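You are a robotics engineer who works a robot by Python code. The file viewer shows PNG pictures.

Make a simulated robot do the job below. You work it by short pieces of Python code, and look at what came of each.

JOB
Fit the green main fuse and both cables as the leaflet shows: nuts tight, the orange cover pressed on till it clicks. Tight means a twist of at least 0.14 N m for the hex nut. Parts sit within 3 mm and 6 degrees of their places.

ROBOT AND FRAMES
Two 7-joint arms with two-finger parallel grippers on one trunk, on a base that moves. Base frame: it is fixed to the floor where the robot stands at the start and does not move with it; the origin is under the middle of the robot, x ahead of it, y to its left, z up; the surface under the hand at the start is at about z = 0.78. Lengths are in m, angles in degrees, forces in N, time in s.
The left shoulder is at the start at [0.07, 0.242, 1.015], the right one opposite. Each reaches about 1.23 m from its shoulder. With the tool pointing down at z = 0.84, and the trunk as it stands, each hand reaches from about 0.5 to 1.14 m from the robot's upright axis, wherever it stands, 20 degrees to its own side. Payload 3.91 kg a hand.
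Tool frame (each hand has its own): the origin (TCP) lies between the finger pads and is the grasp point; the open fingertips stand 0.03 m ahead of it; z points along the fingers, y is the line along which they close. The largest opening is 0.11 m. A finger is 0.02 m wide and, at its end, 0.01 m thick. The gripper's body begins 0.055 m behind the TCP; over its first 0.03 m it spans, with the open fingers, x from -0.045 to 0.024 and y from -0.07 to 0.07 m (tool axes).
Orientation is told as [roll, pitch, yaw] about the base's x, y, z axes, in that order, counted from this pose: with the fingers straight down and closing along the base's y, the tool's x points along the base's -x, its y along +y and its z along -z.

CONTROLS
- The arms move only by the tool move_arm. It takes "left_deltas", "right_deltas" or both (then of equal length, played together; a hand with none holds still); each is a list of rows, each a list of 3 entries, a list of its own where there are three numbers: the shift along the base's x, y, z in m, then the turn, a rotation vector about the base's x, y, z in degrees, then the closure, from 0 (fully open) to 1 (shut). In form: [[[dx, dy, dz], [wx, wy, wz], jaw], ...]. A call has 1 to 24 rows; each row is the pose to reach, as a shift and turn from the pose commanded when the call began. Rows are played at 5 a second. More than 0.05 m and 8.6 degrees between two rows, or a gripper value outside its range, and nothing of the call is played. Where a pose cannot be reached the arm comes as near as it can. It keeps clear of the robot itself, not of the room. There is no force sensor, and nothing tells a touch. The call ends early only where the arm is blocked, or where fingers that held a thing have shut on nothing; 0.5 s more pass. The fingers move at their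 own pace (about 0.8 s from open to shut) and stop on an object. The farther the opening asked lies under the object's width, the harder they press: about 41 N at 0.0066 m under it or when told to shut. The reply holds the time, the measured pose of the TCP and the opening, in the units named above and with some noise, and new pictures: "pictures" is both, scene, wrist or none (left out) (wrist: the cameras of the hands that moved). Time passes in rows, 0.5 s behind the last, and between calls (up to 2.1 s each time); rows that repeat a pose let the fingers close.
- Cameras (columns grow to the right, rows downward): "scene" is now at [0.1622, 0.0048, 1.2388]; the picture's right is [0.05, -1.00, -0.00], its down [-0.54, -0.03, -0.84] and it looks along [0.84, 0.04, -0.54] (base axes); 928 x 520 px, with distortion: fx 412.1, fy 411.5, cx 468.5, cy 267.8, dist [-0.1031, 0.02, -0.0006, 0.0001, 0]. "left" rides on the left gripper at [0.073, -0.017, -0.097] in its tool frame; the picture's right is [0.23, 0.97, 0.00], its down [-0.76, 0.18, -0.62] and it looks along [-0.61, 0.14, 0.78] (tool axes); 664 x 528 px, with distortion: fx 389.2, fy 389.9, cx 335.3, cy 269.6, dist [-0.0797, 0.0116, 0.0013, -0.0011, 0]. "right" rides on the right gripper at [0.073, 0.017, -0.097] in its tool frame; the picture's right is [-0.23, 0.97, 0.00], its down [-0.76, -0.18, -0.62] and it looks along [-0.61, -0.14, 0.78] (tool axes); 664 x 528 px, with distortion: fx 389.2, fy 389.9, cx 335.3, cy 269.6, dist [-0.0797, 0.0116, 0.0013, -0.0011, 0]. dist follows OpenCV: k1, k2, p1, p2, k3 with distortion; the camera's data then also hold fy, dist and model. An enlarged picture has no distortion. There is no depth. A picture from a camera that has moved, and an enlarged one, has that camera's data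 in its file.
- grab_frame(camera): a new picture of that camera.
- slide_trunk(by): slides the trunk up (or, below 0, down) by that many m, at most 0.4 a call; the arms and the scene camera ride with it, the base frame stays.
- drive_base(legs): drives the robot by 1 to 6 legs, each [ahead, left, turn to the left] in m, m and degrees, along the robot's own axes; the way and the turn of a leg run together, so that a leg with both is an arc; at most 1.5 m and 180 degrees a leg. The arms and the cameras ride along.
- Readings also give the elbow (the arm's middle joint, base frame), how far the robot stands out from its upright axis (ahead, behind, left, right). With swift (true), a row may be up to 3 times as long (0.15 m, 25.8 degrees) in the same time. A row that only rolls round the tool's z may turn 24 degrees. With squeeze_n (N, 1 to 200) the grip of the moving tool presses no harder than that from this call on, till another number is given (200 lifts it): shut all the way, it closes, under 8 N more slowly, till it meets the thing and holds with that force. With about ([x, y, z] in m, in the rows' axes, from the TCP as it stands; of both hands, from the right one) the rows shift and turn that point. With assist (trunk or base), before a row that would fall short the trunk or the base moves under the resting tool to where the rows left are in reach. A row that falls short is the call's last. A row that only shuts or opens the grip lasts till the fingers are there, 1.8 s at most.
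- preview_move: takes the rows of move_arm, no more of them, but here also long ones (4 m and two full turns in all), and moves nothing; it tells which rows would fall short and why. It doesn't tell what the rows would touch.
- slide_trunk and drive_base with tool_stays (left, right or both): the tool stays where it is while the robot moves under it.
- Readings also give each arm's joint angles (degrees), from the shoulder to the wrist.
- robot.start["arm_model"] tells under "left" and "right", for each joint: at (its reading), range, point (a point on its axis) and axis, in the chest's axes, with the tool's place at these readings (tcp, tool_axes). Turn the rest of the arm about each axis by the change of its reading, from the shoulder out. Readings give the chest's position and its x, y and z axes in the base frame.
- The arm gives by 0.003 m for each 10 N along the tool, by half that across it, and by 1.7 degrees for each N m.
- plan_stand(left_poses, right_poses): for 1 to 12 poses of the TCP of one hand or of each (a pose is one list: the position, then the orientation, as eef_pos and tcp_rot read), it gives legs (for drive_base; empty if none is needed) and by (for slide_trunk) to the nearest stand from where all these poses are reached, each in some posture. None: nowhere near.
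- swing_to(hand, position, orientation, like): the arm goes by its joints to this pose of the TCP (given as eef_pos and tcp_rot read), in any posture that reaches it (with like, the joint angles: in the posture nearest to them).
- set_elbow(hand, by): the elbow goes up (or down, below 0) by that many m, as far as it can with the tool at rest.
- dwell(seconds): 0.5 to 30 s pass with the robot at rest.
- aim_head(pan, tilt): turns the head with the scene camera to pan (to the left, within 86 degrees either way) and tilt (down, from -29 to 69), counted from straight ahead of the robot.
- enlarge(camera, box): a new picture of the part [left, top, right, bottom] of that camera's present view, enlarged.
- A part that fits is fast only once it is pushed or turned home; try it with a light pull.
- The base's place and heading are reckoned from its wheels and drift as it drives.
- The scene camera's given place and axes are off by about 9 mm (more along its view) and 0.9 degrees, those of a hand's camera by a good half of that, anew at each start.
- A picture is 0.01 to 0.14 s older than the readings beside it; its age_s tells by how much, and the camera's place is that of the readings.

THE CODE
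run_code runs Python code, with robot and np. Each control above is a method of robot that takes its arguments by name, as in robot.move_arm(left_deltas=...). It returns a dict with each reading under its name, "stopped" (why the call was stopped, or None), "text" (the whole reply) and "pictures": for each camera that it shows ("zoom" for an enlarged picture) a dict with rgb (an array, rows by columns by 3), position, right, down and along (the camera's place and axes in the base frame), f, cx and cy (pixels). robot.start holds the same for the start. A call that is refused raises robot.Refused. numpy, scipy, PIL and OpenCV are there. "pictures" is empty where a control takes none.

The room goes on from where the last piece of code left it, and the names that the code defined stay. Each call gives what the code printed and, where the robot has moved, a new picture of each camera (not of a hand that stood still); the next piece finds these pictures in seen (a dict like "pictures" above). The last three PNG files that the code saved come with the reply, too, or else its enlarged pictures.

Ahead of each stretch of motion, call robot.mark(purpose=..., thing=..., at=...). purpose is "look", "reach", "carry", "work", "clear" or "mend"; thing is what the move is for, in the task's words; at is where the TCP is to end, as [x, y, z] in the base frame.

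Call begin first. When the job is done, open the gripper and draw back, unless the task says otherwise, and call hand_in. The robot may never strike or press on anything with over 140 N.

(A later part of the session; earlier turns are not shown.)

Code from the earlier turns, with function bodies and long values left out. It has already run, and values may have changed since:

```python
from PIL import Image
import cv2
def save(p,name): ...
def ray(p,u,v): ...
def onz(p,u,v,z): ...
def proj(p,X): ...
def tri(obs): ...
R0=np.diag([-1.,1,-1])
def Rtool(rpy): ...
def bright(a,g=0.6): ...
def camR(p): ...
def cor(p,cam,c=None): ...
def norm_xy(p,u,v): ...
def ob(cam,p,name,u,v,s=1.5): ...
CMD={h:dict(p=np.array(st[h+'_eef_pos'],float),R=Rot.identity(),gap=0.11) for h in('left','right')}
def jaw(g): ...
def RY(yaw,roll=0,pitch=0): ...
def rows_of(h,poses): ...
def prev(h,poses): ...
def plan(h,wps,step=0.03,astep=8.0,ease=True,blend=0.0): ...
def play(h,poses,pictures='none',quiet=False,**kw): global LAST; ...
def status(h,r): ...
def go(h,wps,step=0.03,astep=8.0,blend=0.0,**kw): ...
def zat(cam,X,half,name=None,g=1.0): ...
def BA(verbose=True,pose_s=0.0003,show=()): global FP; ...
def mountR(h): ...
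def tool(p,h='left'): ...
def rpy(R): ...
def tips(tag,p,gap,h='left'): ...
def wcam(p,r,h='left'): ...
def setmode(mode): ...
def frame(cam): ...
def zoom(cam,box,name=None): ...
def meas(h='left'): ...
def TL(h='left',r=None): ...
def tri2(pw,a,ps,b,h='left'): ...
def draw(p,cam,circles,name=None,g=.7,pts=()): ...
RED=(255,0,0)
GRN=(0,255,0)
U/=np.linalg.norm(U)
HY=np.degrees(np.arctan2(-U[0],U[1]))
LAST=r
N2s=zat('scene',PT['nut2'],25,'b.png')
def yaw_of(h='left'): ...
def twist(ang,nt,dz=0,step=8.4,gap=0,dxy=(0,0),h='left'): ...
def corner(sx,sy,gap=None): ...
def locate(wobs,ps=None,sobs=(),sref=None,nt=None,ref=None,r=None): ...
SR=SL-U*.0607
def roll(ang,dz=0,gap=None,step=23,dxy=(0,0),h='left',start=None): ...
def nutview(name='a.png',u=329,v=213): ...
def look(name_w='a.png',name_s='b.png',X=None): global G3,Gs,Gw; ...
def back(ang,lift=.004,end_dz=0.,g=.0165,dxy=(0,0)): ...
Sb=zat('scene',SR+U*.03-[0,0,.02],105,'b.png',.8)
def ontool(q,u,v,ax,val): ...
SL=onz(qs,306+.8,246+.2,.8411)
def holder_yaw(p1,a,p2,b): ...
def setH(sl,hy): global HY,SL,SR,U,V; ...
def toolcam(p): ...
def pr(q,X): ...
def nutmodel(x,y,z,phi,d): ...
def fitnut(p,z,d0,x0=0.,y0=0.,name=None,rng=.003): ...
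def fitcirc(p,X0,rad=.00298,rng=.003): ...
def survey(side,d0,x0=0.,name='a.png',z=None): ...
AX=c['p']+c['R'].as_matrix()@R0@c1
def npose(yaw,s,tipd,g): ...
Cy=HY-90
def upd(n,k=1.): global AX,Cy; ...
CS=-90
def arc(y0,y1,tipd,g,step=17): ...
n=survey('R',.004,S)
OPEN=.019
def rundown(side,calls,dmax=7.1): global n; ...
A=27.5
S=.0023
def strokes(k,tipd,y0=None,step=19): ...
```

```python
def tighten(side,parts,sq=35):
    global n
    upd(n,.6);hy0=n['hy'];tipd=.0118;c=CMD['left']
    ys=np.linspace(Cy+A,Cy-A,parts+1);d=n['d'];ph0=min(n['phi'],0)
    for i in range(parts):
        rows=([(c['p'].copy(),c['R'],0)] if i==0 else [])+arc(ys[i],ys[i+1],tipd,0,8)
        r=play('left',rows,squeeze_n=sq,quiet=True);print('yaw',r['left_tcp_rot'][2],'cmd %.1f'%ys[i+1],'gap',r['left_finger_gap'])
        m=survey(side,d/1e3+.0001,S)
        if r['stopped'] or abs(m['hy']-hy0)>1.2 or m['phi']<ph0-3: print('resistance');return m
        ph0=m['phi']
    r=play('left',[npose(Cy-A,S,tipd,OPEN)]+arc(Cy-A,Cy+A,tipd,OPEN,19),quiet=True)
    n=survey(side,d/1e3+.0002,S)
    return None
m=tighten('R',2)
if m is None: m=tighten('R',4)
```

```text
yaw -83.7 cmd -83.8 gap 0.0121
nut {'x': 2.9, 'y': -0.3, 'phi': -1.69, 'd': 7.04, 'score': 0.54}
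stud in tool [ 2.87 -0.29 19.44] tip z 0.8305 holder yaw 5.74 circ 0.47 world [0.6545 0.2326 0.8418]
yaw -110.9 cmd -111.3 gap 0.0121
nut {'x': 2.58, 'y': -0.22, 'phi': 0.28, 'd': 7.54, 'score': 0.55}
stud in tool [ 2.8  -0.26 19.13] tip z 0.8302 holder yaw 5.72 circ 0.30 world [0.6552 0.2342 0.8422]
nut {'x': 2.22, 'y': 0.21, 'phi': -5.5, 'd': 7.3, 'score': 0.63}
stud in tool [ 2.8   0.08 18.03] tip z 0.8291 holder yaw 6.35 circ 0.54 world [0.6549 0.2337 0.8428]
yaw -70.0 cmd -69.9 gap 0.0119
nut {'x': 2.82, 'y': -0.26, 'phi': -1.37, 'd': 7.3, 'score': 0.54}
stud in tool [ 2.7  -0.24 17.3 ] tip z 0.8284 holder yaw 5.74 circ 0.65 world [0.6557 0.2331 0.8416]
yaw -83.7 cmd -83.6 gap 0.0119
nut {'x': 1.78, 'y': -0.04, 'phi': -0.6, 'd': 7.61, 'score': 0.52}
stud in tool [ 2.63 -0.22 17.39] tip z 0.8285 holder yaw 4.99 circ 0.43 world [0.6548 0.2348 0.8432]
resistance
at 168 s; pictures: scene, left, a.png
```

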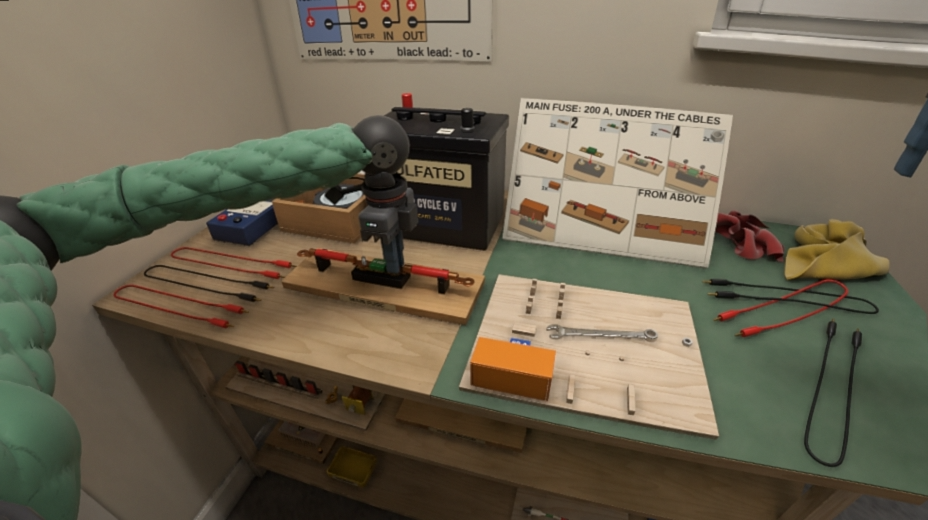

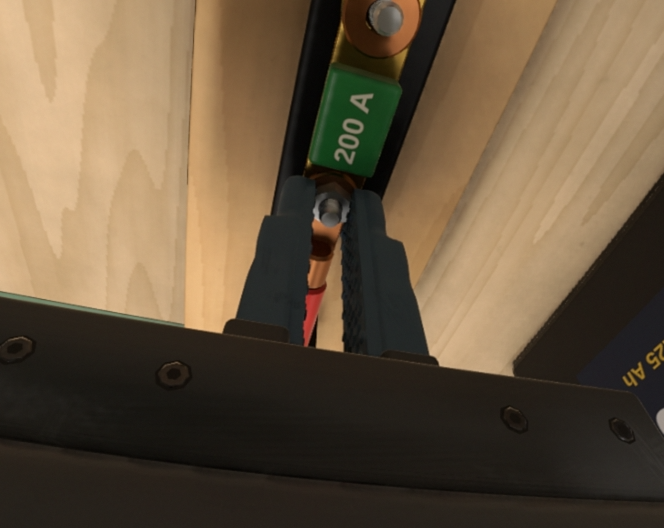

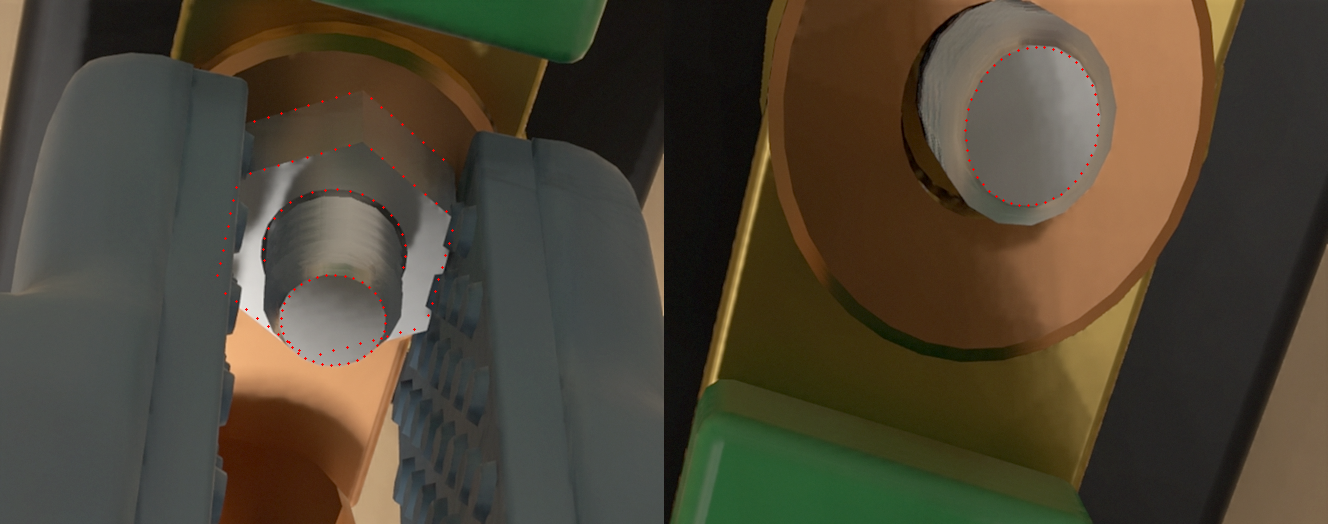

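```python
def ortho(p,c,z,w,h,res=.00025):
    q=cor(p,'scene');a=np.radians(6.4);u=np.array([-np.sin(a),np.cos(a),0]);v=np.array([u[1],-u[0],0])
    I,J=np.meshgrid(np.arange(-h,h+1),np.arange(-w,w+1),indexing='ij')
    X=np.r_[c[:2],z]-J.reshape(-1,1)*res*u-I.reshape(-1,1)*res*v;uv=pr(q,X).reshape(*I.shape,2).astype(np.float32)
    return cv2.remap(p['rgb'],uv[...,0],uv[...,1],cv2.INTER_LINEAR),u,v
qb=cor(Sb,'scene');BREF=[onz(qb,212,240,.82),onz(qb,748,335,.82)]
BT=[ortho(Sb,c,.82,50,110)[0] for c in BREF];BCUR=[c.copy() for c in BREF];SL0=SL.copy();HY0=6.38
def board(name=None,setit=True):
    p=zat('scene',(SL+SR)/2-[0,0,.02],105,name,.8);out=[];sc=[]
    for c,T in zip(BCUR,BT):
        im,u,v=ortho(p,c,.82,130,230);m=cv2.matchTemplate(im,T,cv2.TM_CCOEFF_NORMED);i,j=np.unravel_index(m.argmax(),m.shape)
        out.append(c-(j-80)*.00025*u-(i-120)*.00025*v);sc.append(round(float(m.max()),2))
    d0=BREF[0]-BREF[1];d1=out[0]-out[1];a=np.degrees(np.arctan2(d1[1],d1[0])-np.arctan2(d0[1],d0[0]))
    sl=np.mean(out,0)+RY(a).apply(SL0-np.mean(BREF,0))
    print('board yaw %.2f'%(HY0+a),'SL',sl,'match',sc)
    if setit: BCUR[:]=out;setH(sl,HY0+a)
    return HY0+a
board('b.png')
m=survey('R',.0075,S,z=.0174)
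```

```text
board yaw 6.09 SL [0.649  0.2943 0.8411] match [1.0, 0.99]
nut {'x': 2.54, 'y': -0.2, 'phi': -0.53, 'd': 7.54, 'score': 0.54}
stud in tool [ 2.72 -0.24 17.1 ] tip z 0.8282 holder yaw 4.99 circ 0.44 world [0.6547 0.2349 0.8435]
at 168 s; pictures: b.png, a.png
```

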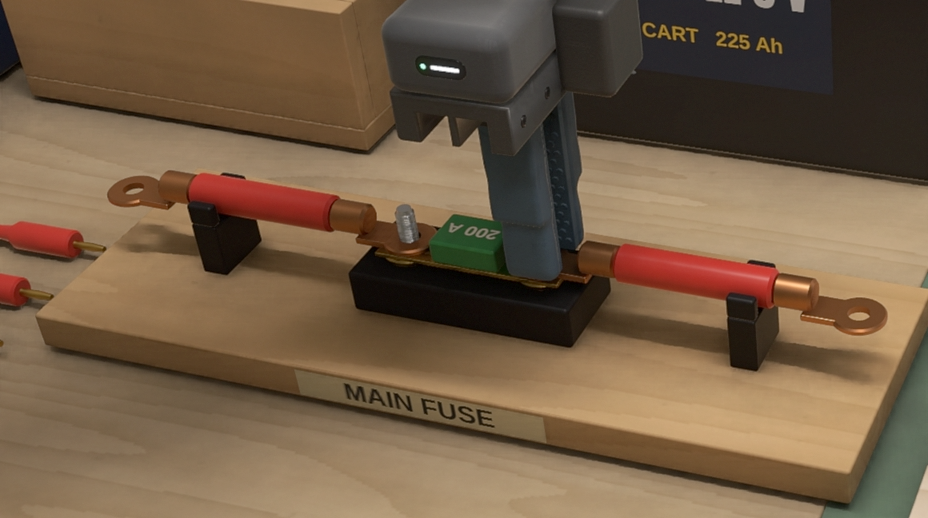

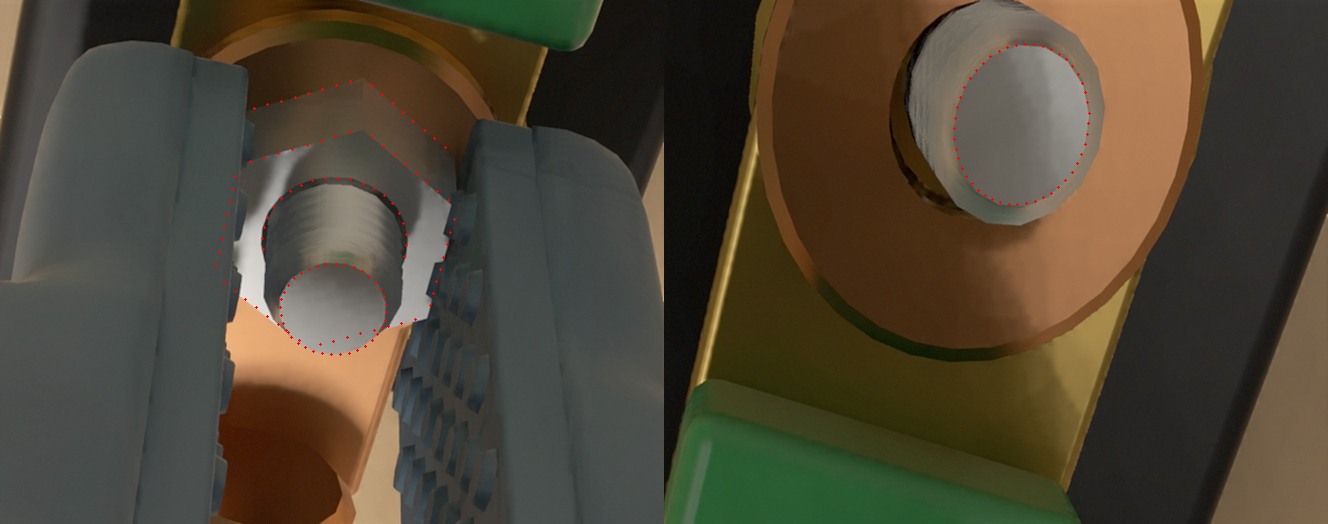

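```python
_sv=survey
def survey(side,d0,x0=0.,name='a.png',z=None):
    return _sv(side,d0,x0,name,float(CMD['left']['p'][2]-AX[2]) if z is None else z)
def onward(side,y1,tipd=.0118):
    r=play('left',arc(yaw_of(),y1,tipd,0,8),quiet=True);print('yaw',r['left_tcp_rot'][2],'cmd %.1f'%y1,'gap',r['left_finger_gap'])
    m=survey(side,.0076,S);b=board();return m,b
for y in(-92,-101,-111):
    m,b=onward('R',y)
    if b<5.2 or m['phi']<-3.5: print('resistance');break
```

```text
yaw -92.1 cmd -92.0 gap 0.0119
nut {'x': 2.11, 'y': -0.07, 'phi': -0.69, 'd': 7.59, 'score': 0.52}
stud in tool [ 2.65 -0.19 17.3 ] tip z 0.8284 holder yaw 5.33 circ 0.60 world [0.6548 0.2349 0.8433]
board yaw 6.14 SL [0.6489 0.2942 0.8411] match [1.0, 0.99]
yaw -101.1 cmd -101.0 gap 0.0119
nut {'x': 2.11, 'y': -0.1, 'phi': -0.08, 'd': 7.65, 'score': 0.51}
stud in tool [ 2.72 -0.22 17.19] tip z 0.8283 holder yaw 5.65 circ 0.48 world [0.6542 0.2337 0.8417]
board yaw 5.97 SL [0.6486 0.294  0.8411] match [1.0, 0.99]
yaw -110.7 cmd -111.0 gap 0.0119
nut {'x': 1.99, 'y': -0.11, 'phi': 0.1, 'd': 7.85, 'score': 0.51}
stud in tool [ 2.59 -0.24 17.21] tip z 0.8283 holder yaw 5.84 circ 0.34 world [0.6542 0.2346 0.8427]
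board yaw 5.91 SL [0.6482 0.2943 0.8411] match [1.0, 0.99]
at 170 s; pictures: scene, left, a.png
```

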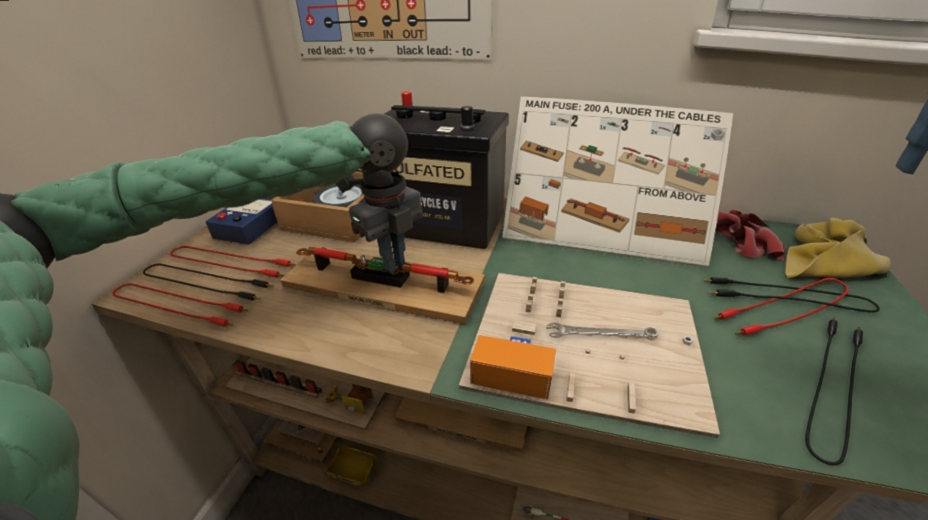

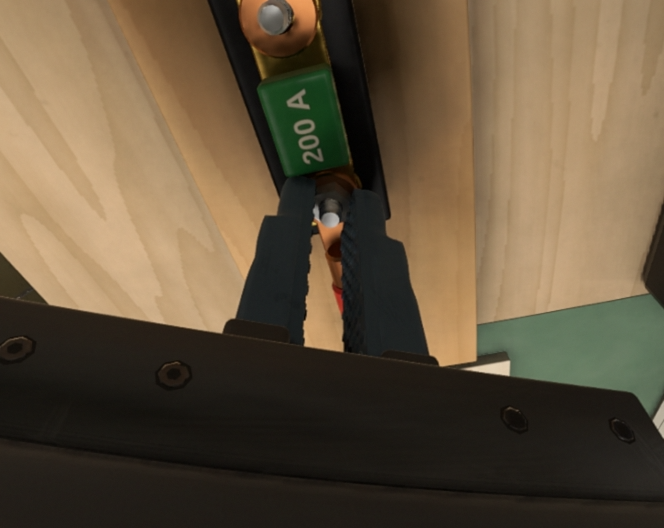

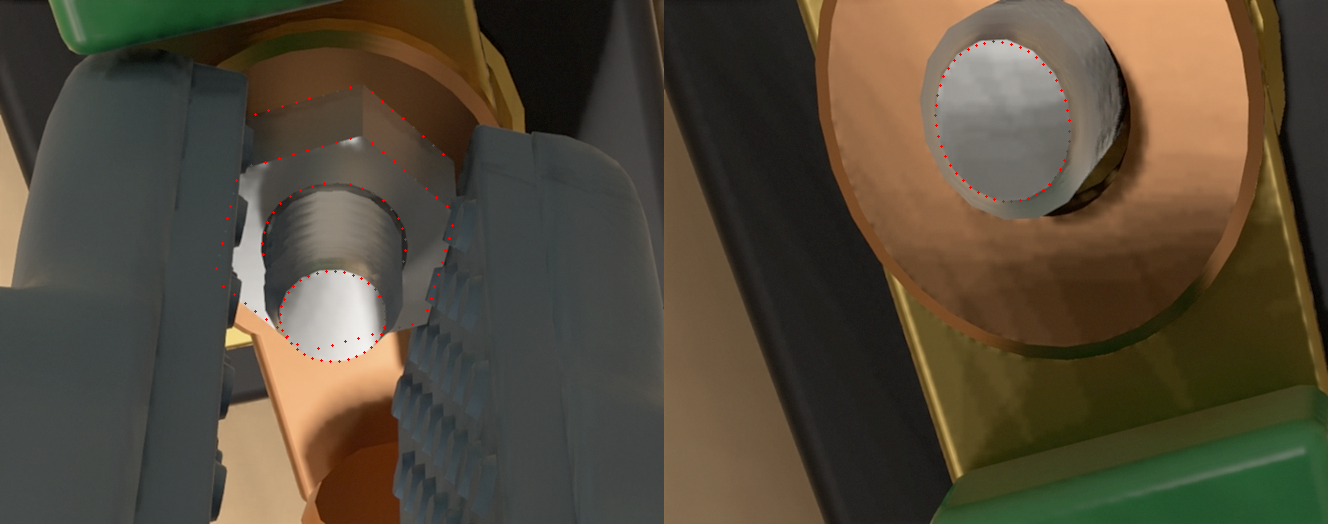

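```python
TIPD=.0110
def regrip(side,d):
    global n
    c=CMD['left']
    r=play('left',[(c['p'].copy(),c['R'],OPEN)]+arc(yaw_of(),Cy+A,TIPD,OPEN,19),quiet=True)
    n=survey(side,d,S);upd(n,.6)
def tighten(side,parts,sq=35):
    b0=board();c=CMD['left'];ys=np.linspace(yaw_of(),Cy-A,parts+1);ph0=min(n['phi'],0)
    for i in range(parts):
        rows=([(c['p'].copy(),c['R'],0)] if i==0 else [])+arc(ys[i],ys[i+1],TIPD,0,8)
        r=play('left',rows,squeeze_n=sq,quiet=True);print('yaw',r['left_tcp_rot'][2],'cmd %.1f'%ys[i+1],'gap',r['left_finger_gap'])
        m=survey(side,n['d']/1e3+.0001,S);b=board()
        if r['stopped'] or abs(b-b0)>1 or m['phi']<ph0-3: print('resistance');return m
        ph0=m['phi']
    return None
for it in range(2):
    regrip('R',.0078+it*.0002)
    m=tighten('R',4)
    if m: break
```

```text
nut {'x': 2.69, 'y': -0.79, 'phi': -6.18, 'd': 7.35, 'score': 0.63}
stud in tool [ 2.41 -0.73 19.47] tip z 0.8306 holder yaw 5.96 circ 0.57 world [0.654  0.2339 0.8435]
board yaw 5.91 SL [0.6482 0.2944 0.8411] match [1.0, 0.99]
yaw -69.9 cmd -70.0 gap 0.0123
nut {'x': 3.25, 'y': -0.37, 'phi': 0.73, 'd': 7.44, 'score': 0.52}
stud in tool [ 2.88 -0.3  19.62] tip z 0.8307 holder yaw 5.71 circ 0.67 world [0.655  0.2335 0.8415]
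board yaw 5.97 SL [0.6483 0.2946 0.8411] match [1.0, 0.99]
yaw -83.6 cmd -83.8 gap 0.0123
nut {'x': 3.15, 'y': -0.27, 'phi': -2.21, 'd': 7.46, 'score': 0.5}
stud in tool [ 2.86 -0.21 19.5 ] tip z 0.8306 holder yaw 5.08 circ 0.42 world [0.6537 0.234  0.8423]
board yaw 5.85 SL [0.6484 0.2944 0.8411] match [1.0, 0.99]
yaw -97.4 cmd -97.7 gap 0.0123
nut {'x': 3.13, 'y': -0.28, 'phi': -2.91, 'd': 7.54, 'score': 0.47}
stud in tool [ 2.96 -0.24 19.29] tip z 0.8304 holder yaw 5.35 circ 0.43 world [0.6529 0.2364 0.8436]
board yaw 5.91 SL [0.6485 0.2945 0.8411] match [1.0, 0.99]
yaw -111.0 cmd -111.5 gap 0.0124
nut {'x': 2.93, 'y': -0.29, 'phi': -2.62, 'd': 7.8, 'score': 0.47}
stud in tool [ 2.82 -0.27 19.18] tip z 0.8303 holder yaw 4.78 circ 0.37 world [0.653  0.2366 0.8437]
board yaw 5.91 SL [0.6482 0.2947 0.8411] match [1.0, 0.99]
nut {'x': 2.09, 'y': -0.24, 'phi': -10.21, 'd': 7.72, 'score': 0.63}
stud in tool [ 2.12 -0.24 18.95] tip z 0.8300 holder yaw 7.36 circ 0.58 world [0.6546 0.2351 0.8422]
board yaw 5.91 SL [0.6485 0.2945 0.8411] match [1.0, 0.99]
yaw -69.3 cmd -69.9 gap 0.0133
nut {'x': 2.16, 'y': -0.26, 'phi': -16.98, 'd': 7.67, 'score': 0.49}
stud in tool [ 2.18 -0.26 18.96] tip z 0.8301 holder yaw 5.73 circ 0.70 world [0.6548 0.2352 0.8423]
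board yaw 5.85 SL [0.6484 0.2942 0.8411] match [1.0, 0.99]
resistance
at 178 s; pictures: scene, left, a.png
```

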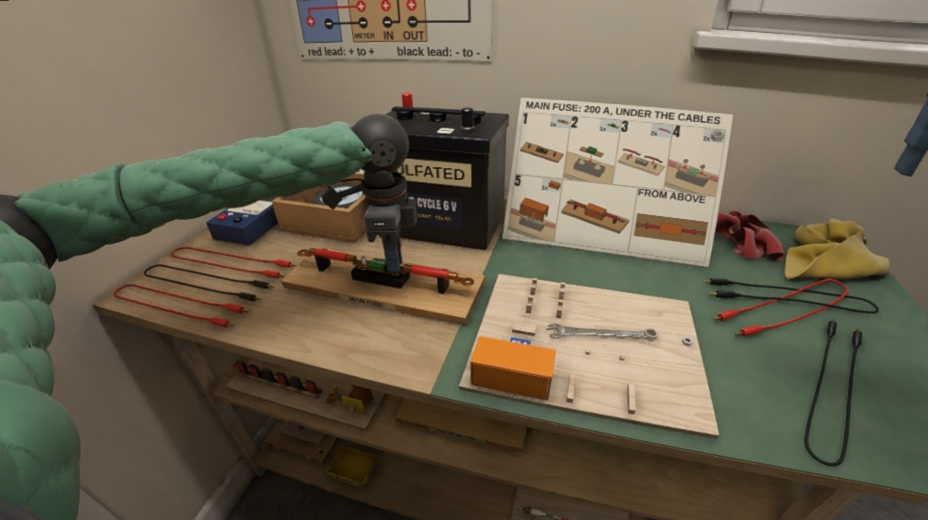

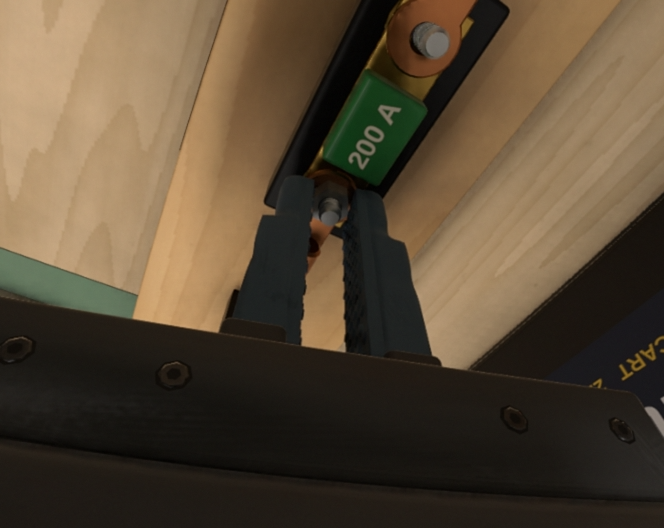

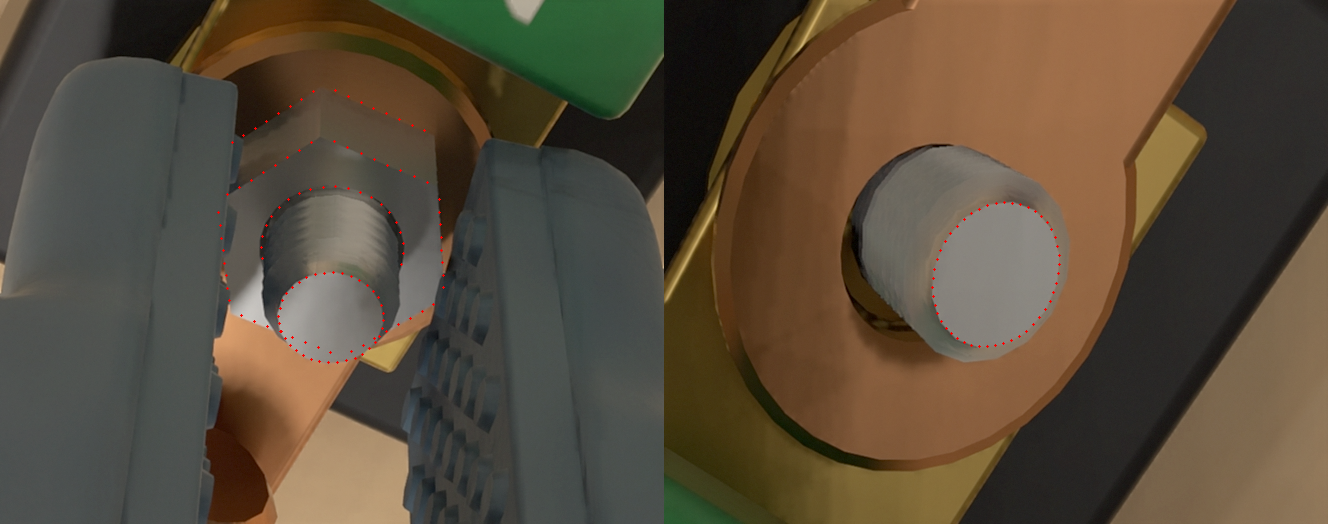

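```python
Cy=HY-90
c=CMD['left']
r=play('left',[(c['p'].copy(),c['R'],OPEN)]+arc(yaw_of(),Cy+28,TIPD+.0004,OPEN,8),quiet=True)
n=survey('R',.0078,S);y0=r['left_tcp_rot'][2];a0=y0-n['hy']-n['phi'];print('nut angle on holder',a0)
r=play('left',[(c['p'].copy(),c['R'],0)]+arc(yaw_of(),Cy+28-18,TIPD+.0004,0,6),squeeze_n=200)
m=survey('R',.0078,S);print('nut angle on holder',r['left_tcp_rot'][2]-m['hy']-m['phi']);board('b.png')
```

```text
nut {'x': 2.79, 'y': 0.11, 'phi': -5.5, 'd': 7.66, 'score': 0.63}
stud in tool [ 2.82  0.1  18.54] tip z 0.8296 holder yaw 5.88 circ 0.57 world [0.6528 0.2337 0.8421]
nut angle on holder -56.58750158235227
t 181.4 pos [0.6552, 0.2311, 0.86] rot [-0.2, -0.2, -73.5] gap 0.0131 err mm [ 0.6  0.4 -1.8] deg [-0.25  0.14  0.65] q [87.1, 70.1, -83.1, 118.5, 91.0, -93.8, -25.3]
nut {'x': 2.56, 'y': -0.11, 'phi': -14.73, 'd': 7.74, 'score': 0.52}
stud in tool [ 2.73 -0.14 18.32] tip z 0.8294 holder yaw 4.87 circ 0.63 world [0.6542 0.2336 0.8417]
nut angle on holder -63.6356670204411
board yaw 5.91 SL [0.6478 0.294  0.8411] match [1.0, 0.99]
at 181 s; pictures: scene, left, a.png, b.png
```

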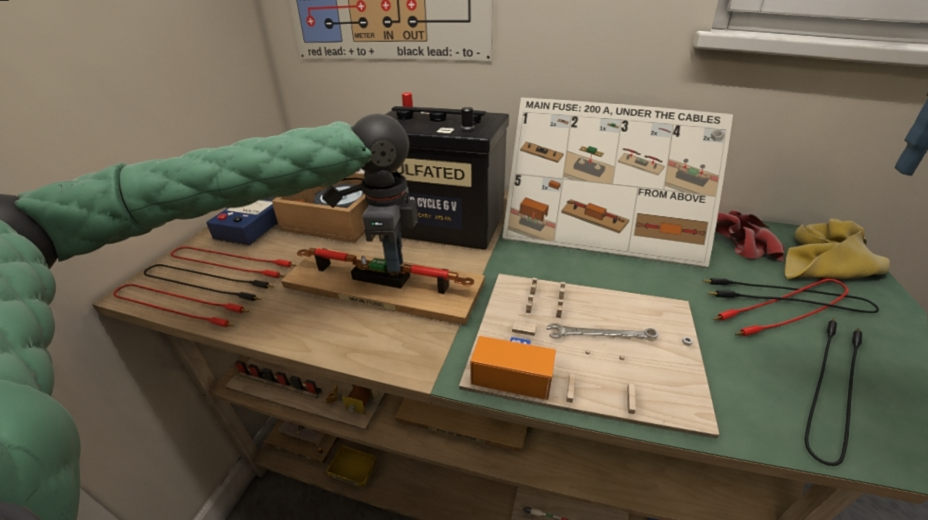

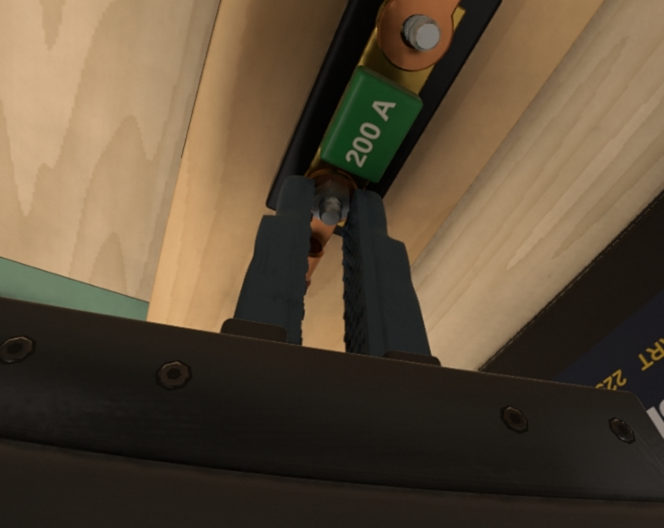

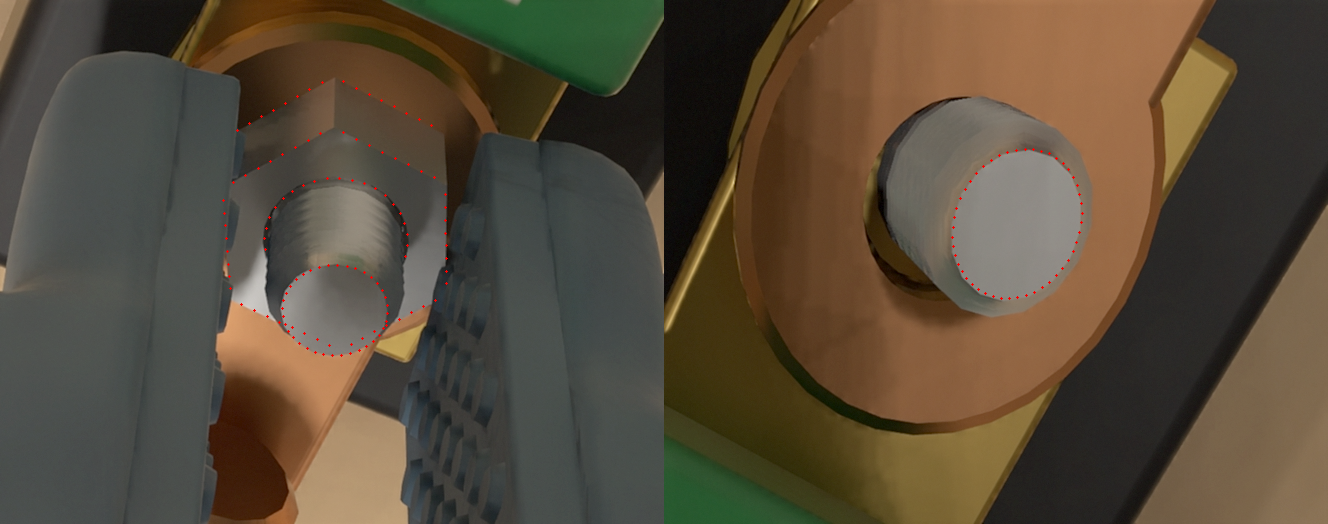

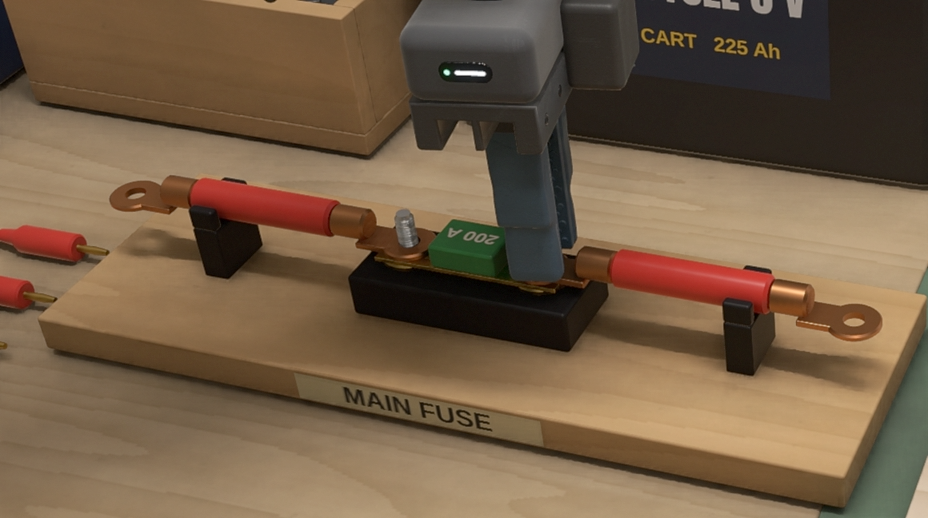

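```python
def final(side,ystart,ang=18,tipd=.0114):
    global n,m
    c=CMD['left']
    r=play('left',[(c['p'].copy(),c['R'],OPEN)]+arc(yaw_of(),ystart,tipd,OPEN,10),quiet=True)
    n=survey(side,.0078,S);a0=r['left_tcp_rot'][2]-n['hy']-n['phi'];print('nut angle on holder',a0)
    r=play('left',[(c['p'].copy(),c['R'],0)]+arc(yaw_of(),ystart-ang,tipd,0,6),squeeze_n=200)
    m=survey(side,.0078,S);print('nut angle on holder',r['left_tcp_rot'][2]-m['hy']-m['phi']);board('b.png')
final('R',-57.5)
```

```text
nut {'x': 3.21, 'y': 0.18, 'phi': 1.17, 'd': 7.65, 'score': 0.67}
stud in tool [ 3.53  0.11 18.06] tip z 0.8292 holder yaw 6.10 circ 0.59 world [0.6536 0.2349 0.8429]
nut angle on holder -64.6768654444619
t 184.2 pos [0.6548, 0.2315, 0.8605] rot [0.0, 0.0, -74.7] gap 0.013 err mm [ 0.2  0.9 -1.3] deg [0.  0.  0.8] q [87.6, 70.1, -83.5, 118.5, 91.0, -93.8, -26.4]
nut {'x': 2.25, 'y': -0.15, 'phi': -15.12, 'd': 7.78, 'score': 0.54}
stud in tool [ 2.42 -0.19 18.32] tip z 0.8294 holder yaw 5.75 circ 0.62 world [0.654  0.2338 0.8422]
nut angle on holder -65.32172859893514
board yaw 5.85 SL [0.6477 0.294  0.8411] match [1.0, 0.99]
at 184 s; pictures: scene, a.png, b.png
```

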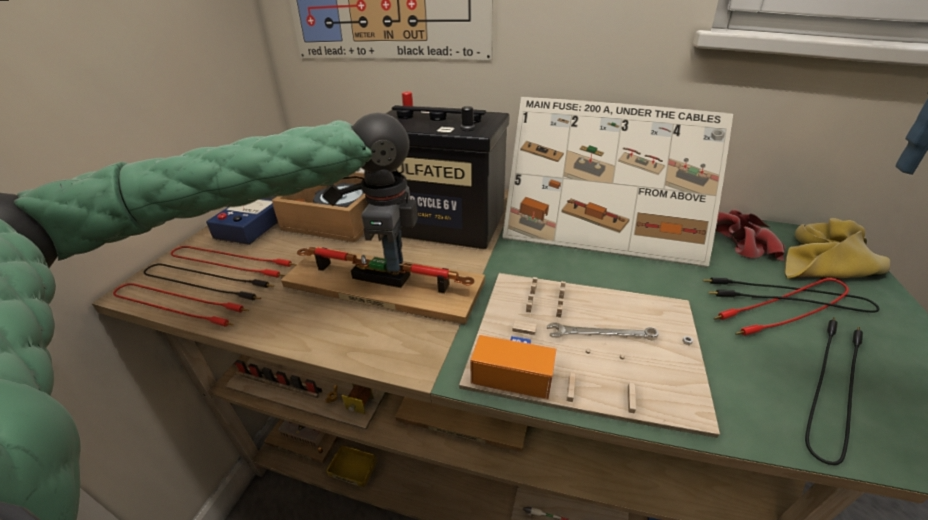

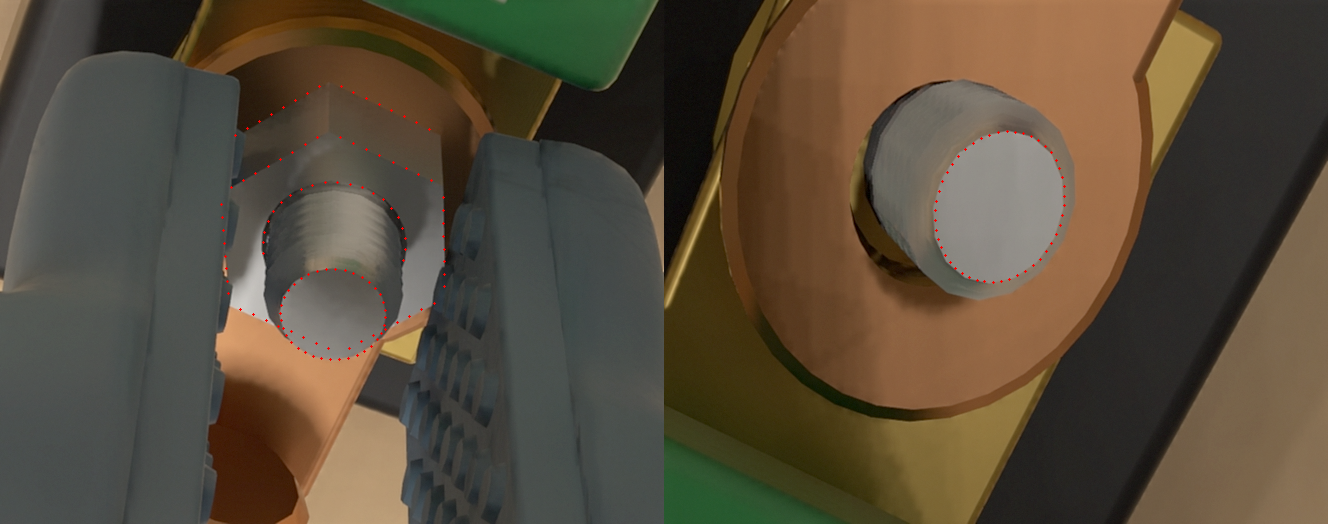

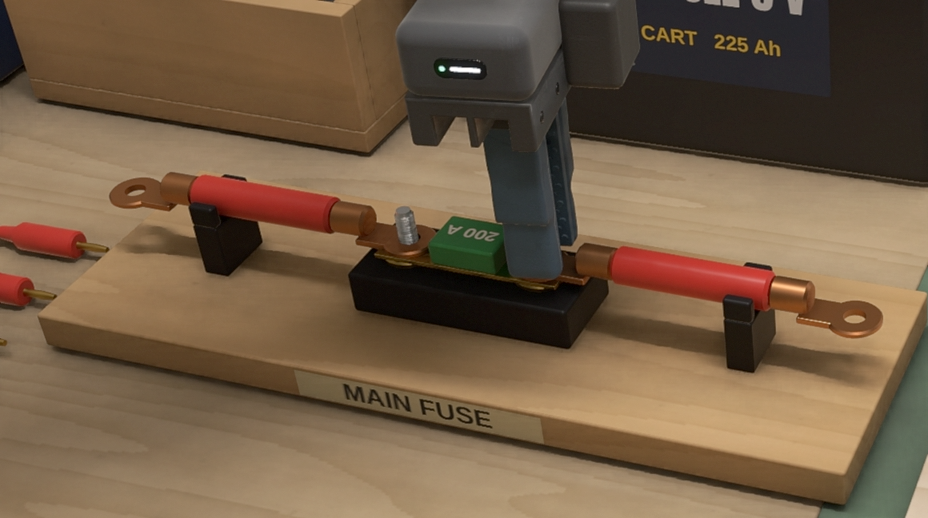

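```python
q=cor(N2s,'scene');K=np.array([onz(q,u,v,.7943) for u,v in((417,223),(493,247),(524,295),(482,320),(406,296),(375,249))]);n2=K.mean(0)
ang=np.degrees(np.angle(np.mean(np.exp(6j*np.arctan2(K[:,1]-n2[1],K[:,0]-n2[0])))))/6;print(n2,ang)
yn=ang if ang<17 else ang-60
c=CMD['left'];p0=c['p'].copy()
robot.mark(purpose='clear',thing='hex nut',at=list(map(float,p0+[0,0,.04])))
r=play('left',[(p0,c['R'],.02)],quiet=True)
robot.mark(purpose='reach',thing='second hex nut',at=[float(n2[0]),float(n2[1]),0.820])
r=go('left',[(p0+[0,0,.035],None,None),(p0+[.004,-.06,.048],RY(-68),None),([n2[0],n2[1]+.05,.895],RY(yn-3),None),(np.r_[n2[:2],.843],RY(yn),.026)],blend=1)
F=zoom('left',[230,90,430,250],'a.png')
Fs=zat('scene',n2+[0,0,.008],40,'b.png',.8)
Fh=zat('scene',(SL+SR)/2-[0,0,.005],40,'c.png',.7)
```

```text
[ 0.6925 -0.2575  0.7943] 23.703144984286737
t 189.8 pos [0.6953, -0.2577, 0.8431] rot [0.2, 0.1, -36.3] gap 0.0247 err mm [ 2.8 -0.2  0.1] deg [ 0.22 -0.04 -0.  ] q [89.3, 20.3, -87.6, 103.7, 89.2, -92.3, 46.9]
at 190 s; pictures: scene, left, a.png, b.png, c.png
```

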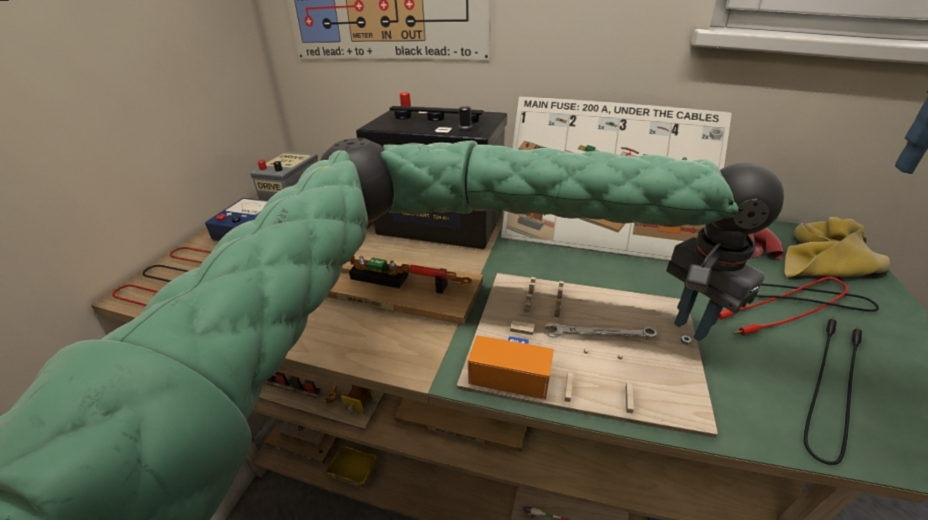

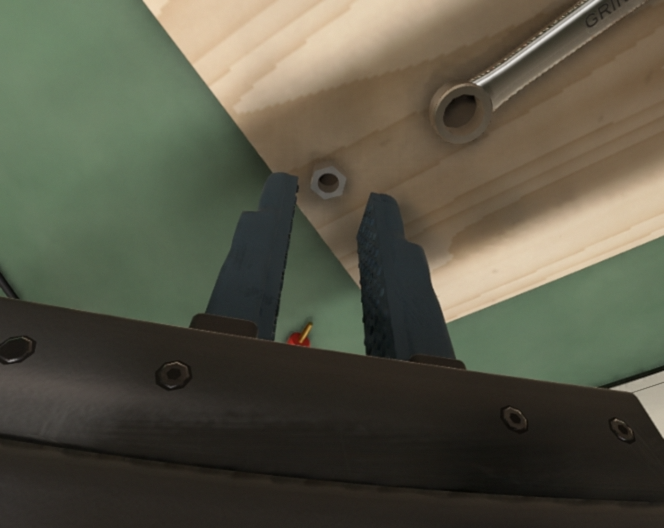

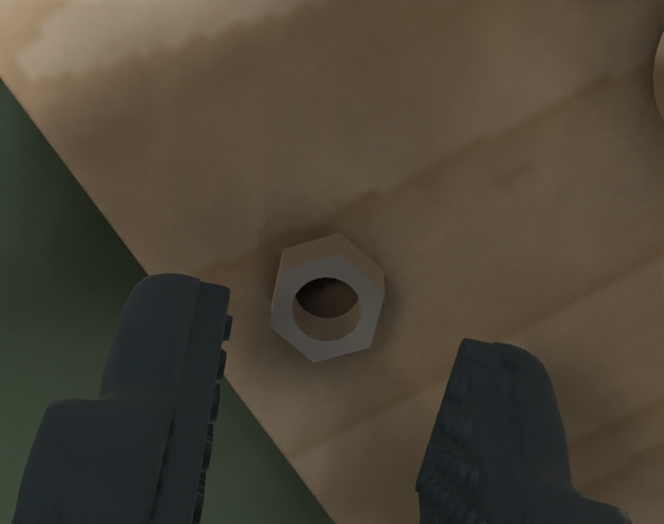

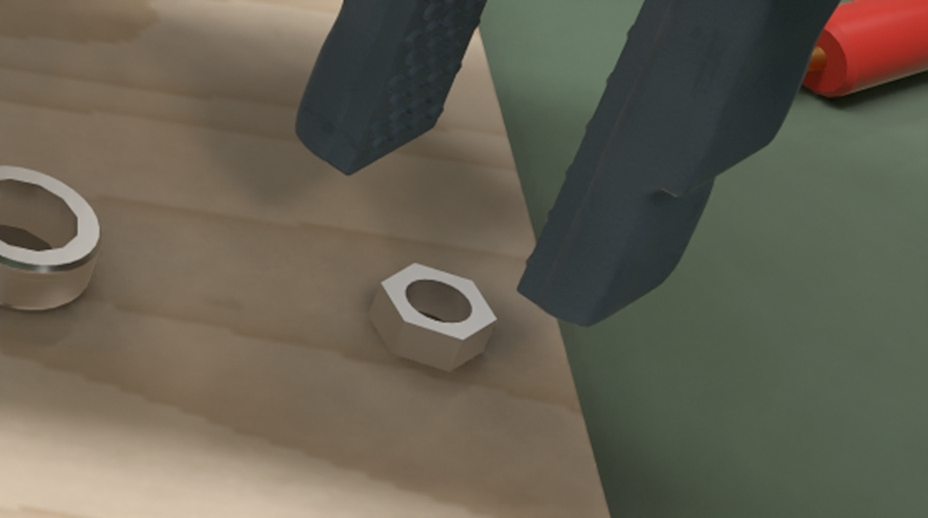

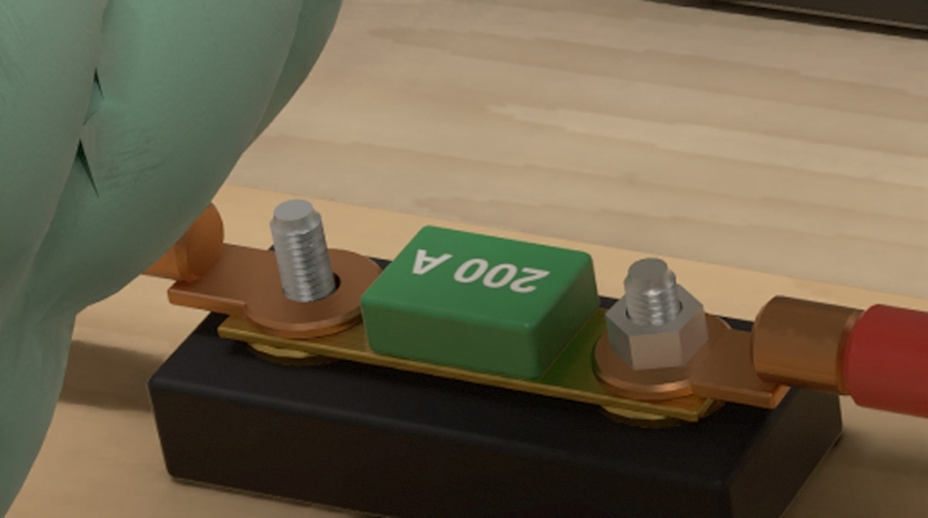

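```python
nn=tri2(F,(326.5,309),Fs,(439,301));a=tri2(F,(230,287),Fs,(518,289));b=tri2(F,(464,338),Fs,(347,176))
P,R=TL();corr=np.array([.0097,0,.03])-R.T@((a+b)/2-P);nt=R.T@(nn-P)+corr;print('corr',corr,'nut tool',nt)
sh=R@(nt-np.array([0,0,.0271]));print(sh)
p0=CMD['left']['p']
r=go('left',[(p0+sh*[1,1,.4],None,.021),(p0+sh,None,.021)],step=.008)
F=zoom('left',[260,140,410,260],'a.png')
Fs=zat('scene',n2+[0,0,.002],32,'b.png',.8)
```

```text
world [ 0.6956 -0.2583  0.7917] tool [-0.0007 -0.0005  0.0514] miss mm 0.11
world [ 0.6808 -0.2631  0.81  ] tool [ 0.0085 -0.0131  0.0331] miss mm 0.48
world [ 0.6977 -0.2418  0.8085] tool [0.0074 0.0141 0.0347] miss mm 0.02
corr [ 0.0018 -0.0005 -0.0039] nut tool [ 0.001  -0.001   0.0476]
[-0.0014 -0.0001 -0.0205]
t 190.9 pos [0.6922, -0.2573, 0.8215] rot [0.2, 0.2, -36.3] gap 0.0205 err mm [ 1.1  0.3 -1. ] deg [ 0.28  0.04 -0.  ] q [88.0, 20.4, -88.4, 104.1, 87.8, -91.5, 47.2]
at 191 s; pictures: scene, left, a.png, b.png
```

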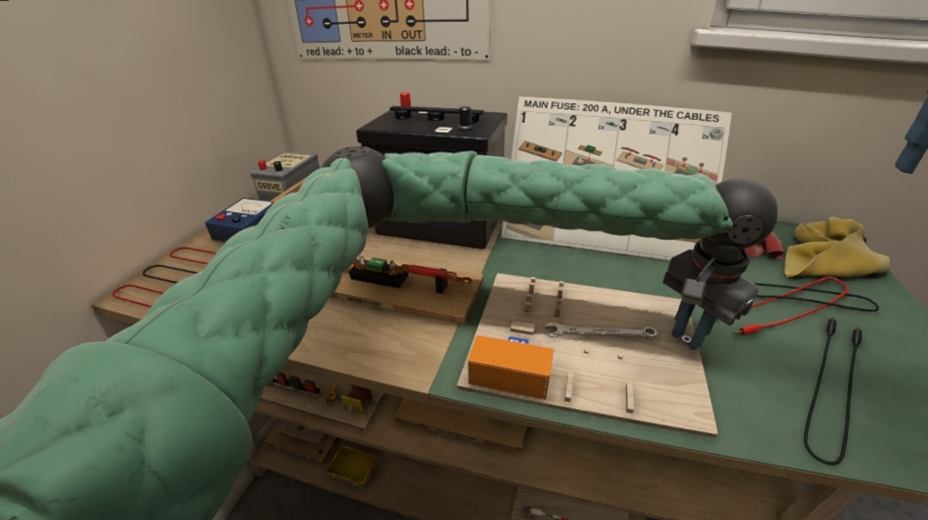

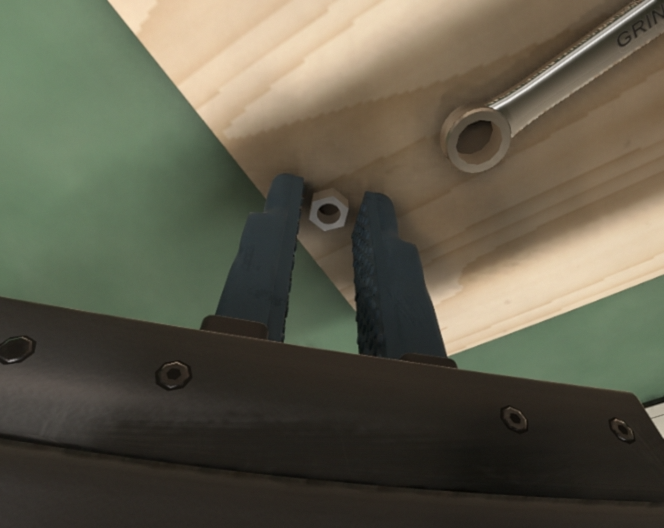

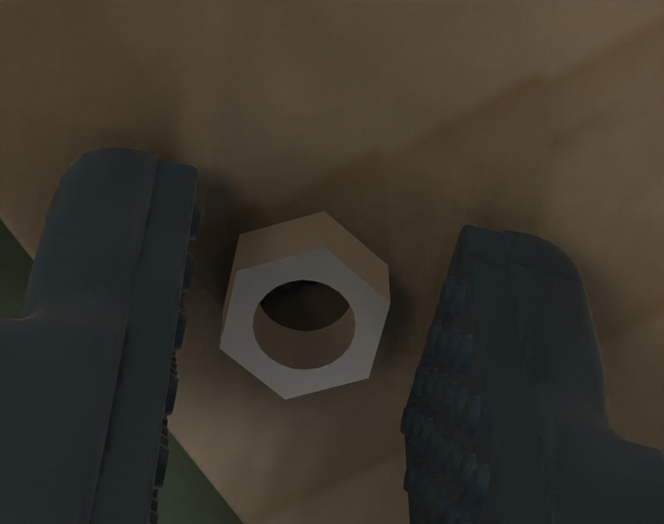

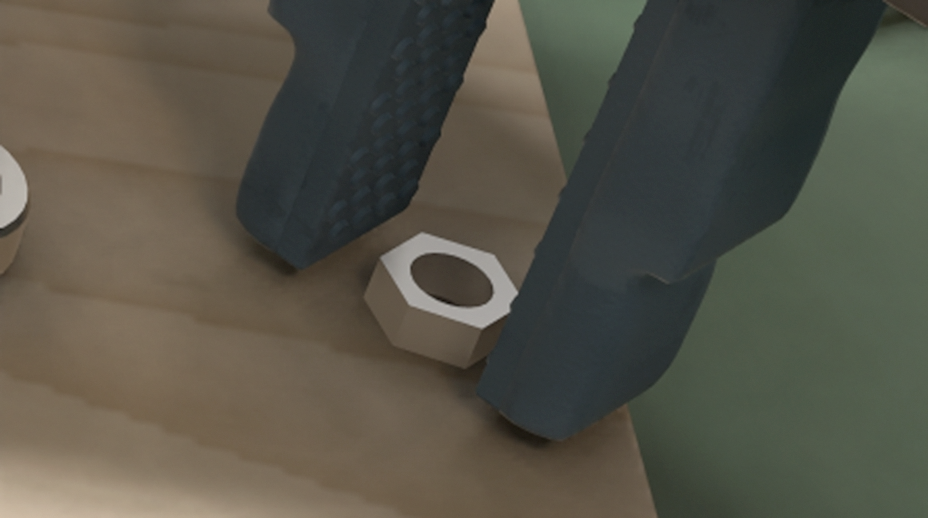

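```python
nn=tri2(F,(304,324.5),Fs,(452.5,280));a=tri2(F,(198,167),Fs,(476,395));b=tri2(F,(464,224),Fs,(299,270))
P,R=TL();corr=np.array([.0097,0,.03])-R.T@((a+b)/2-P);nt=R.T@(nn-P)+corr;print('corr',corr,'nut tool',nt)
c=CMD['left'];dz=float(np.clip(.0272-nt[2],-.0015,.0015));dz=dz if abs(dz)>.0006 else 0
p1=c['p']+[0,0,dz]
r=play('left',([(p1,c['R'],.021)] if dz else [])+[(p1,c['R'],0.0)],squeeze_n=25)
assert .011<r['left_finger_gap']<.0135
NT=np.array([nt[0],0,nt[2]+dz])
Rg=RY(44);tg=SL+[0,0,.0065+.005]-(Rg.as_matrix()@R0)@NT
off=SR-AX;print('off',off)
robot.mark(purpose='carry',thing='second hex nut',at=list(map(float,tg-[0,0,.013])))
p0=c['p'].copy()
r=go('left',[(p0+[0,0,.035],None,None),(p0+[-.003,.05,.075],RY(-28),None),(np.r_[tg[:2],.902]-[0,.03,0],RY(41),None),(tg-off,Rg,None)],step=.025,blend=1)
print(r['left_elbow'])
G3=zoom('left',[278,145,388,232]);G2=zat('left',SR,55)
Gs=zat('scene',SL-U*.02,38,'b.png',.7)
Image.fromarray(np.hstack([draw(G2,'left',[(SR,.003,RED)]),draw(G3,'left',[(SL,.003,RED),(SL-[0,0,.0143],.004,GRN)])])).save('a.png')
print(proj(cor(Gs,'scene'),SL),proj(cor(Gs,'scene'),SR),proj(cor(G2,'left'),SR),proj(cor(G3,'left'),SL))
```

```text
world [ 0.6931 -0.2577  0.7939] tool [-0.001   0.0001  0.0276] miss mm 0.25
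world [ 0.6777 -0.2604  0.7915] tool [ 0.0098 -0.0112  0.03  ] miss mm 0.06
world [ 0.6908 -0.2423  0.7918] tool [0.0099 0.0111 0.0298] miss mm 0.35
corr [-0.0002  0.      0.0001] nut tool [-0.0012  0.0001  0.0277]
t 191.9 pos [0.6923, -0.2573, 0.8219] rot [0.1, -0.1, -36.3] gap 0.0124 err mm [ 1.2  0.3 -0.6] deg [ 0.02 -0.14 -0.  ] q [87.9, 20.5, -88.3, 104.2, 87.7, -91.2, 47.1]
off [-0.0001  0.0007 -0.0021]
t 198.7 pos [0.6474, 0.2915, 0.8817] rot [0.1, -0.2, 44.0] gap 0.0124 err mm [ 0.5 -0.9 -0.7] deg [ 0.21 -0.07  0.  ] q [89.2, 75.0, -83.2, 116.9, 92.0, -95.4, 85.9]
[0.2448, 0.5933, 1.027]
[348.9189 246.2721] [720.3383 309.2162] [338.9412 271.7217] [329.2509 326.4498]
at 199 s; pictures: scene, left, b.png, a.png
```

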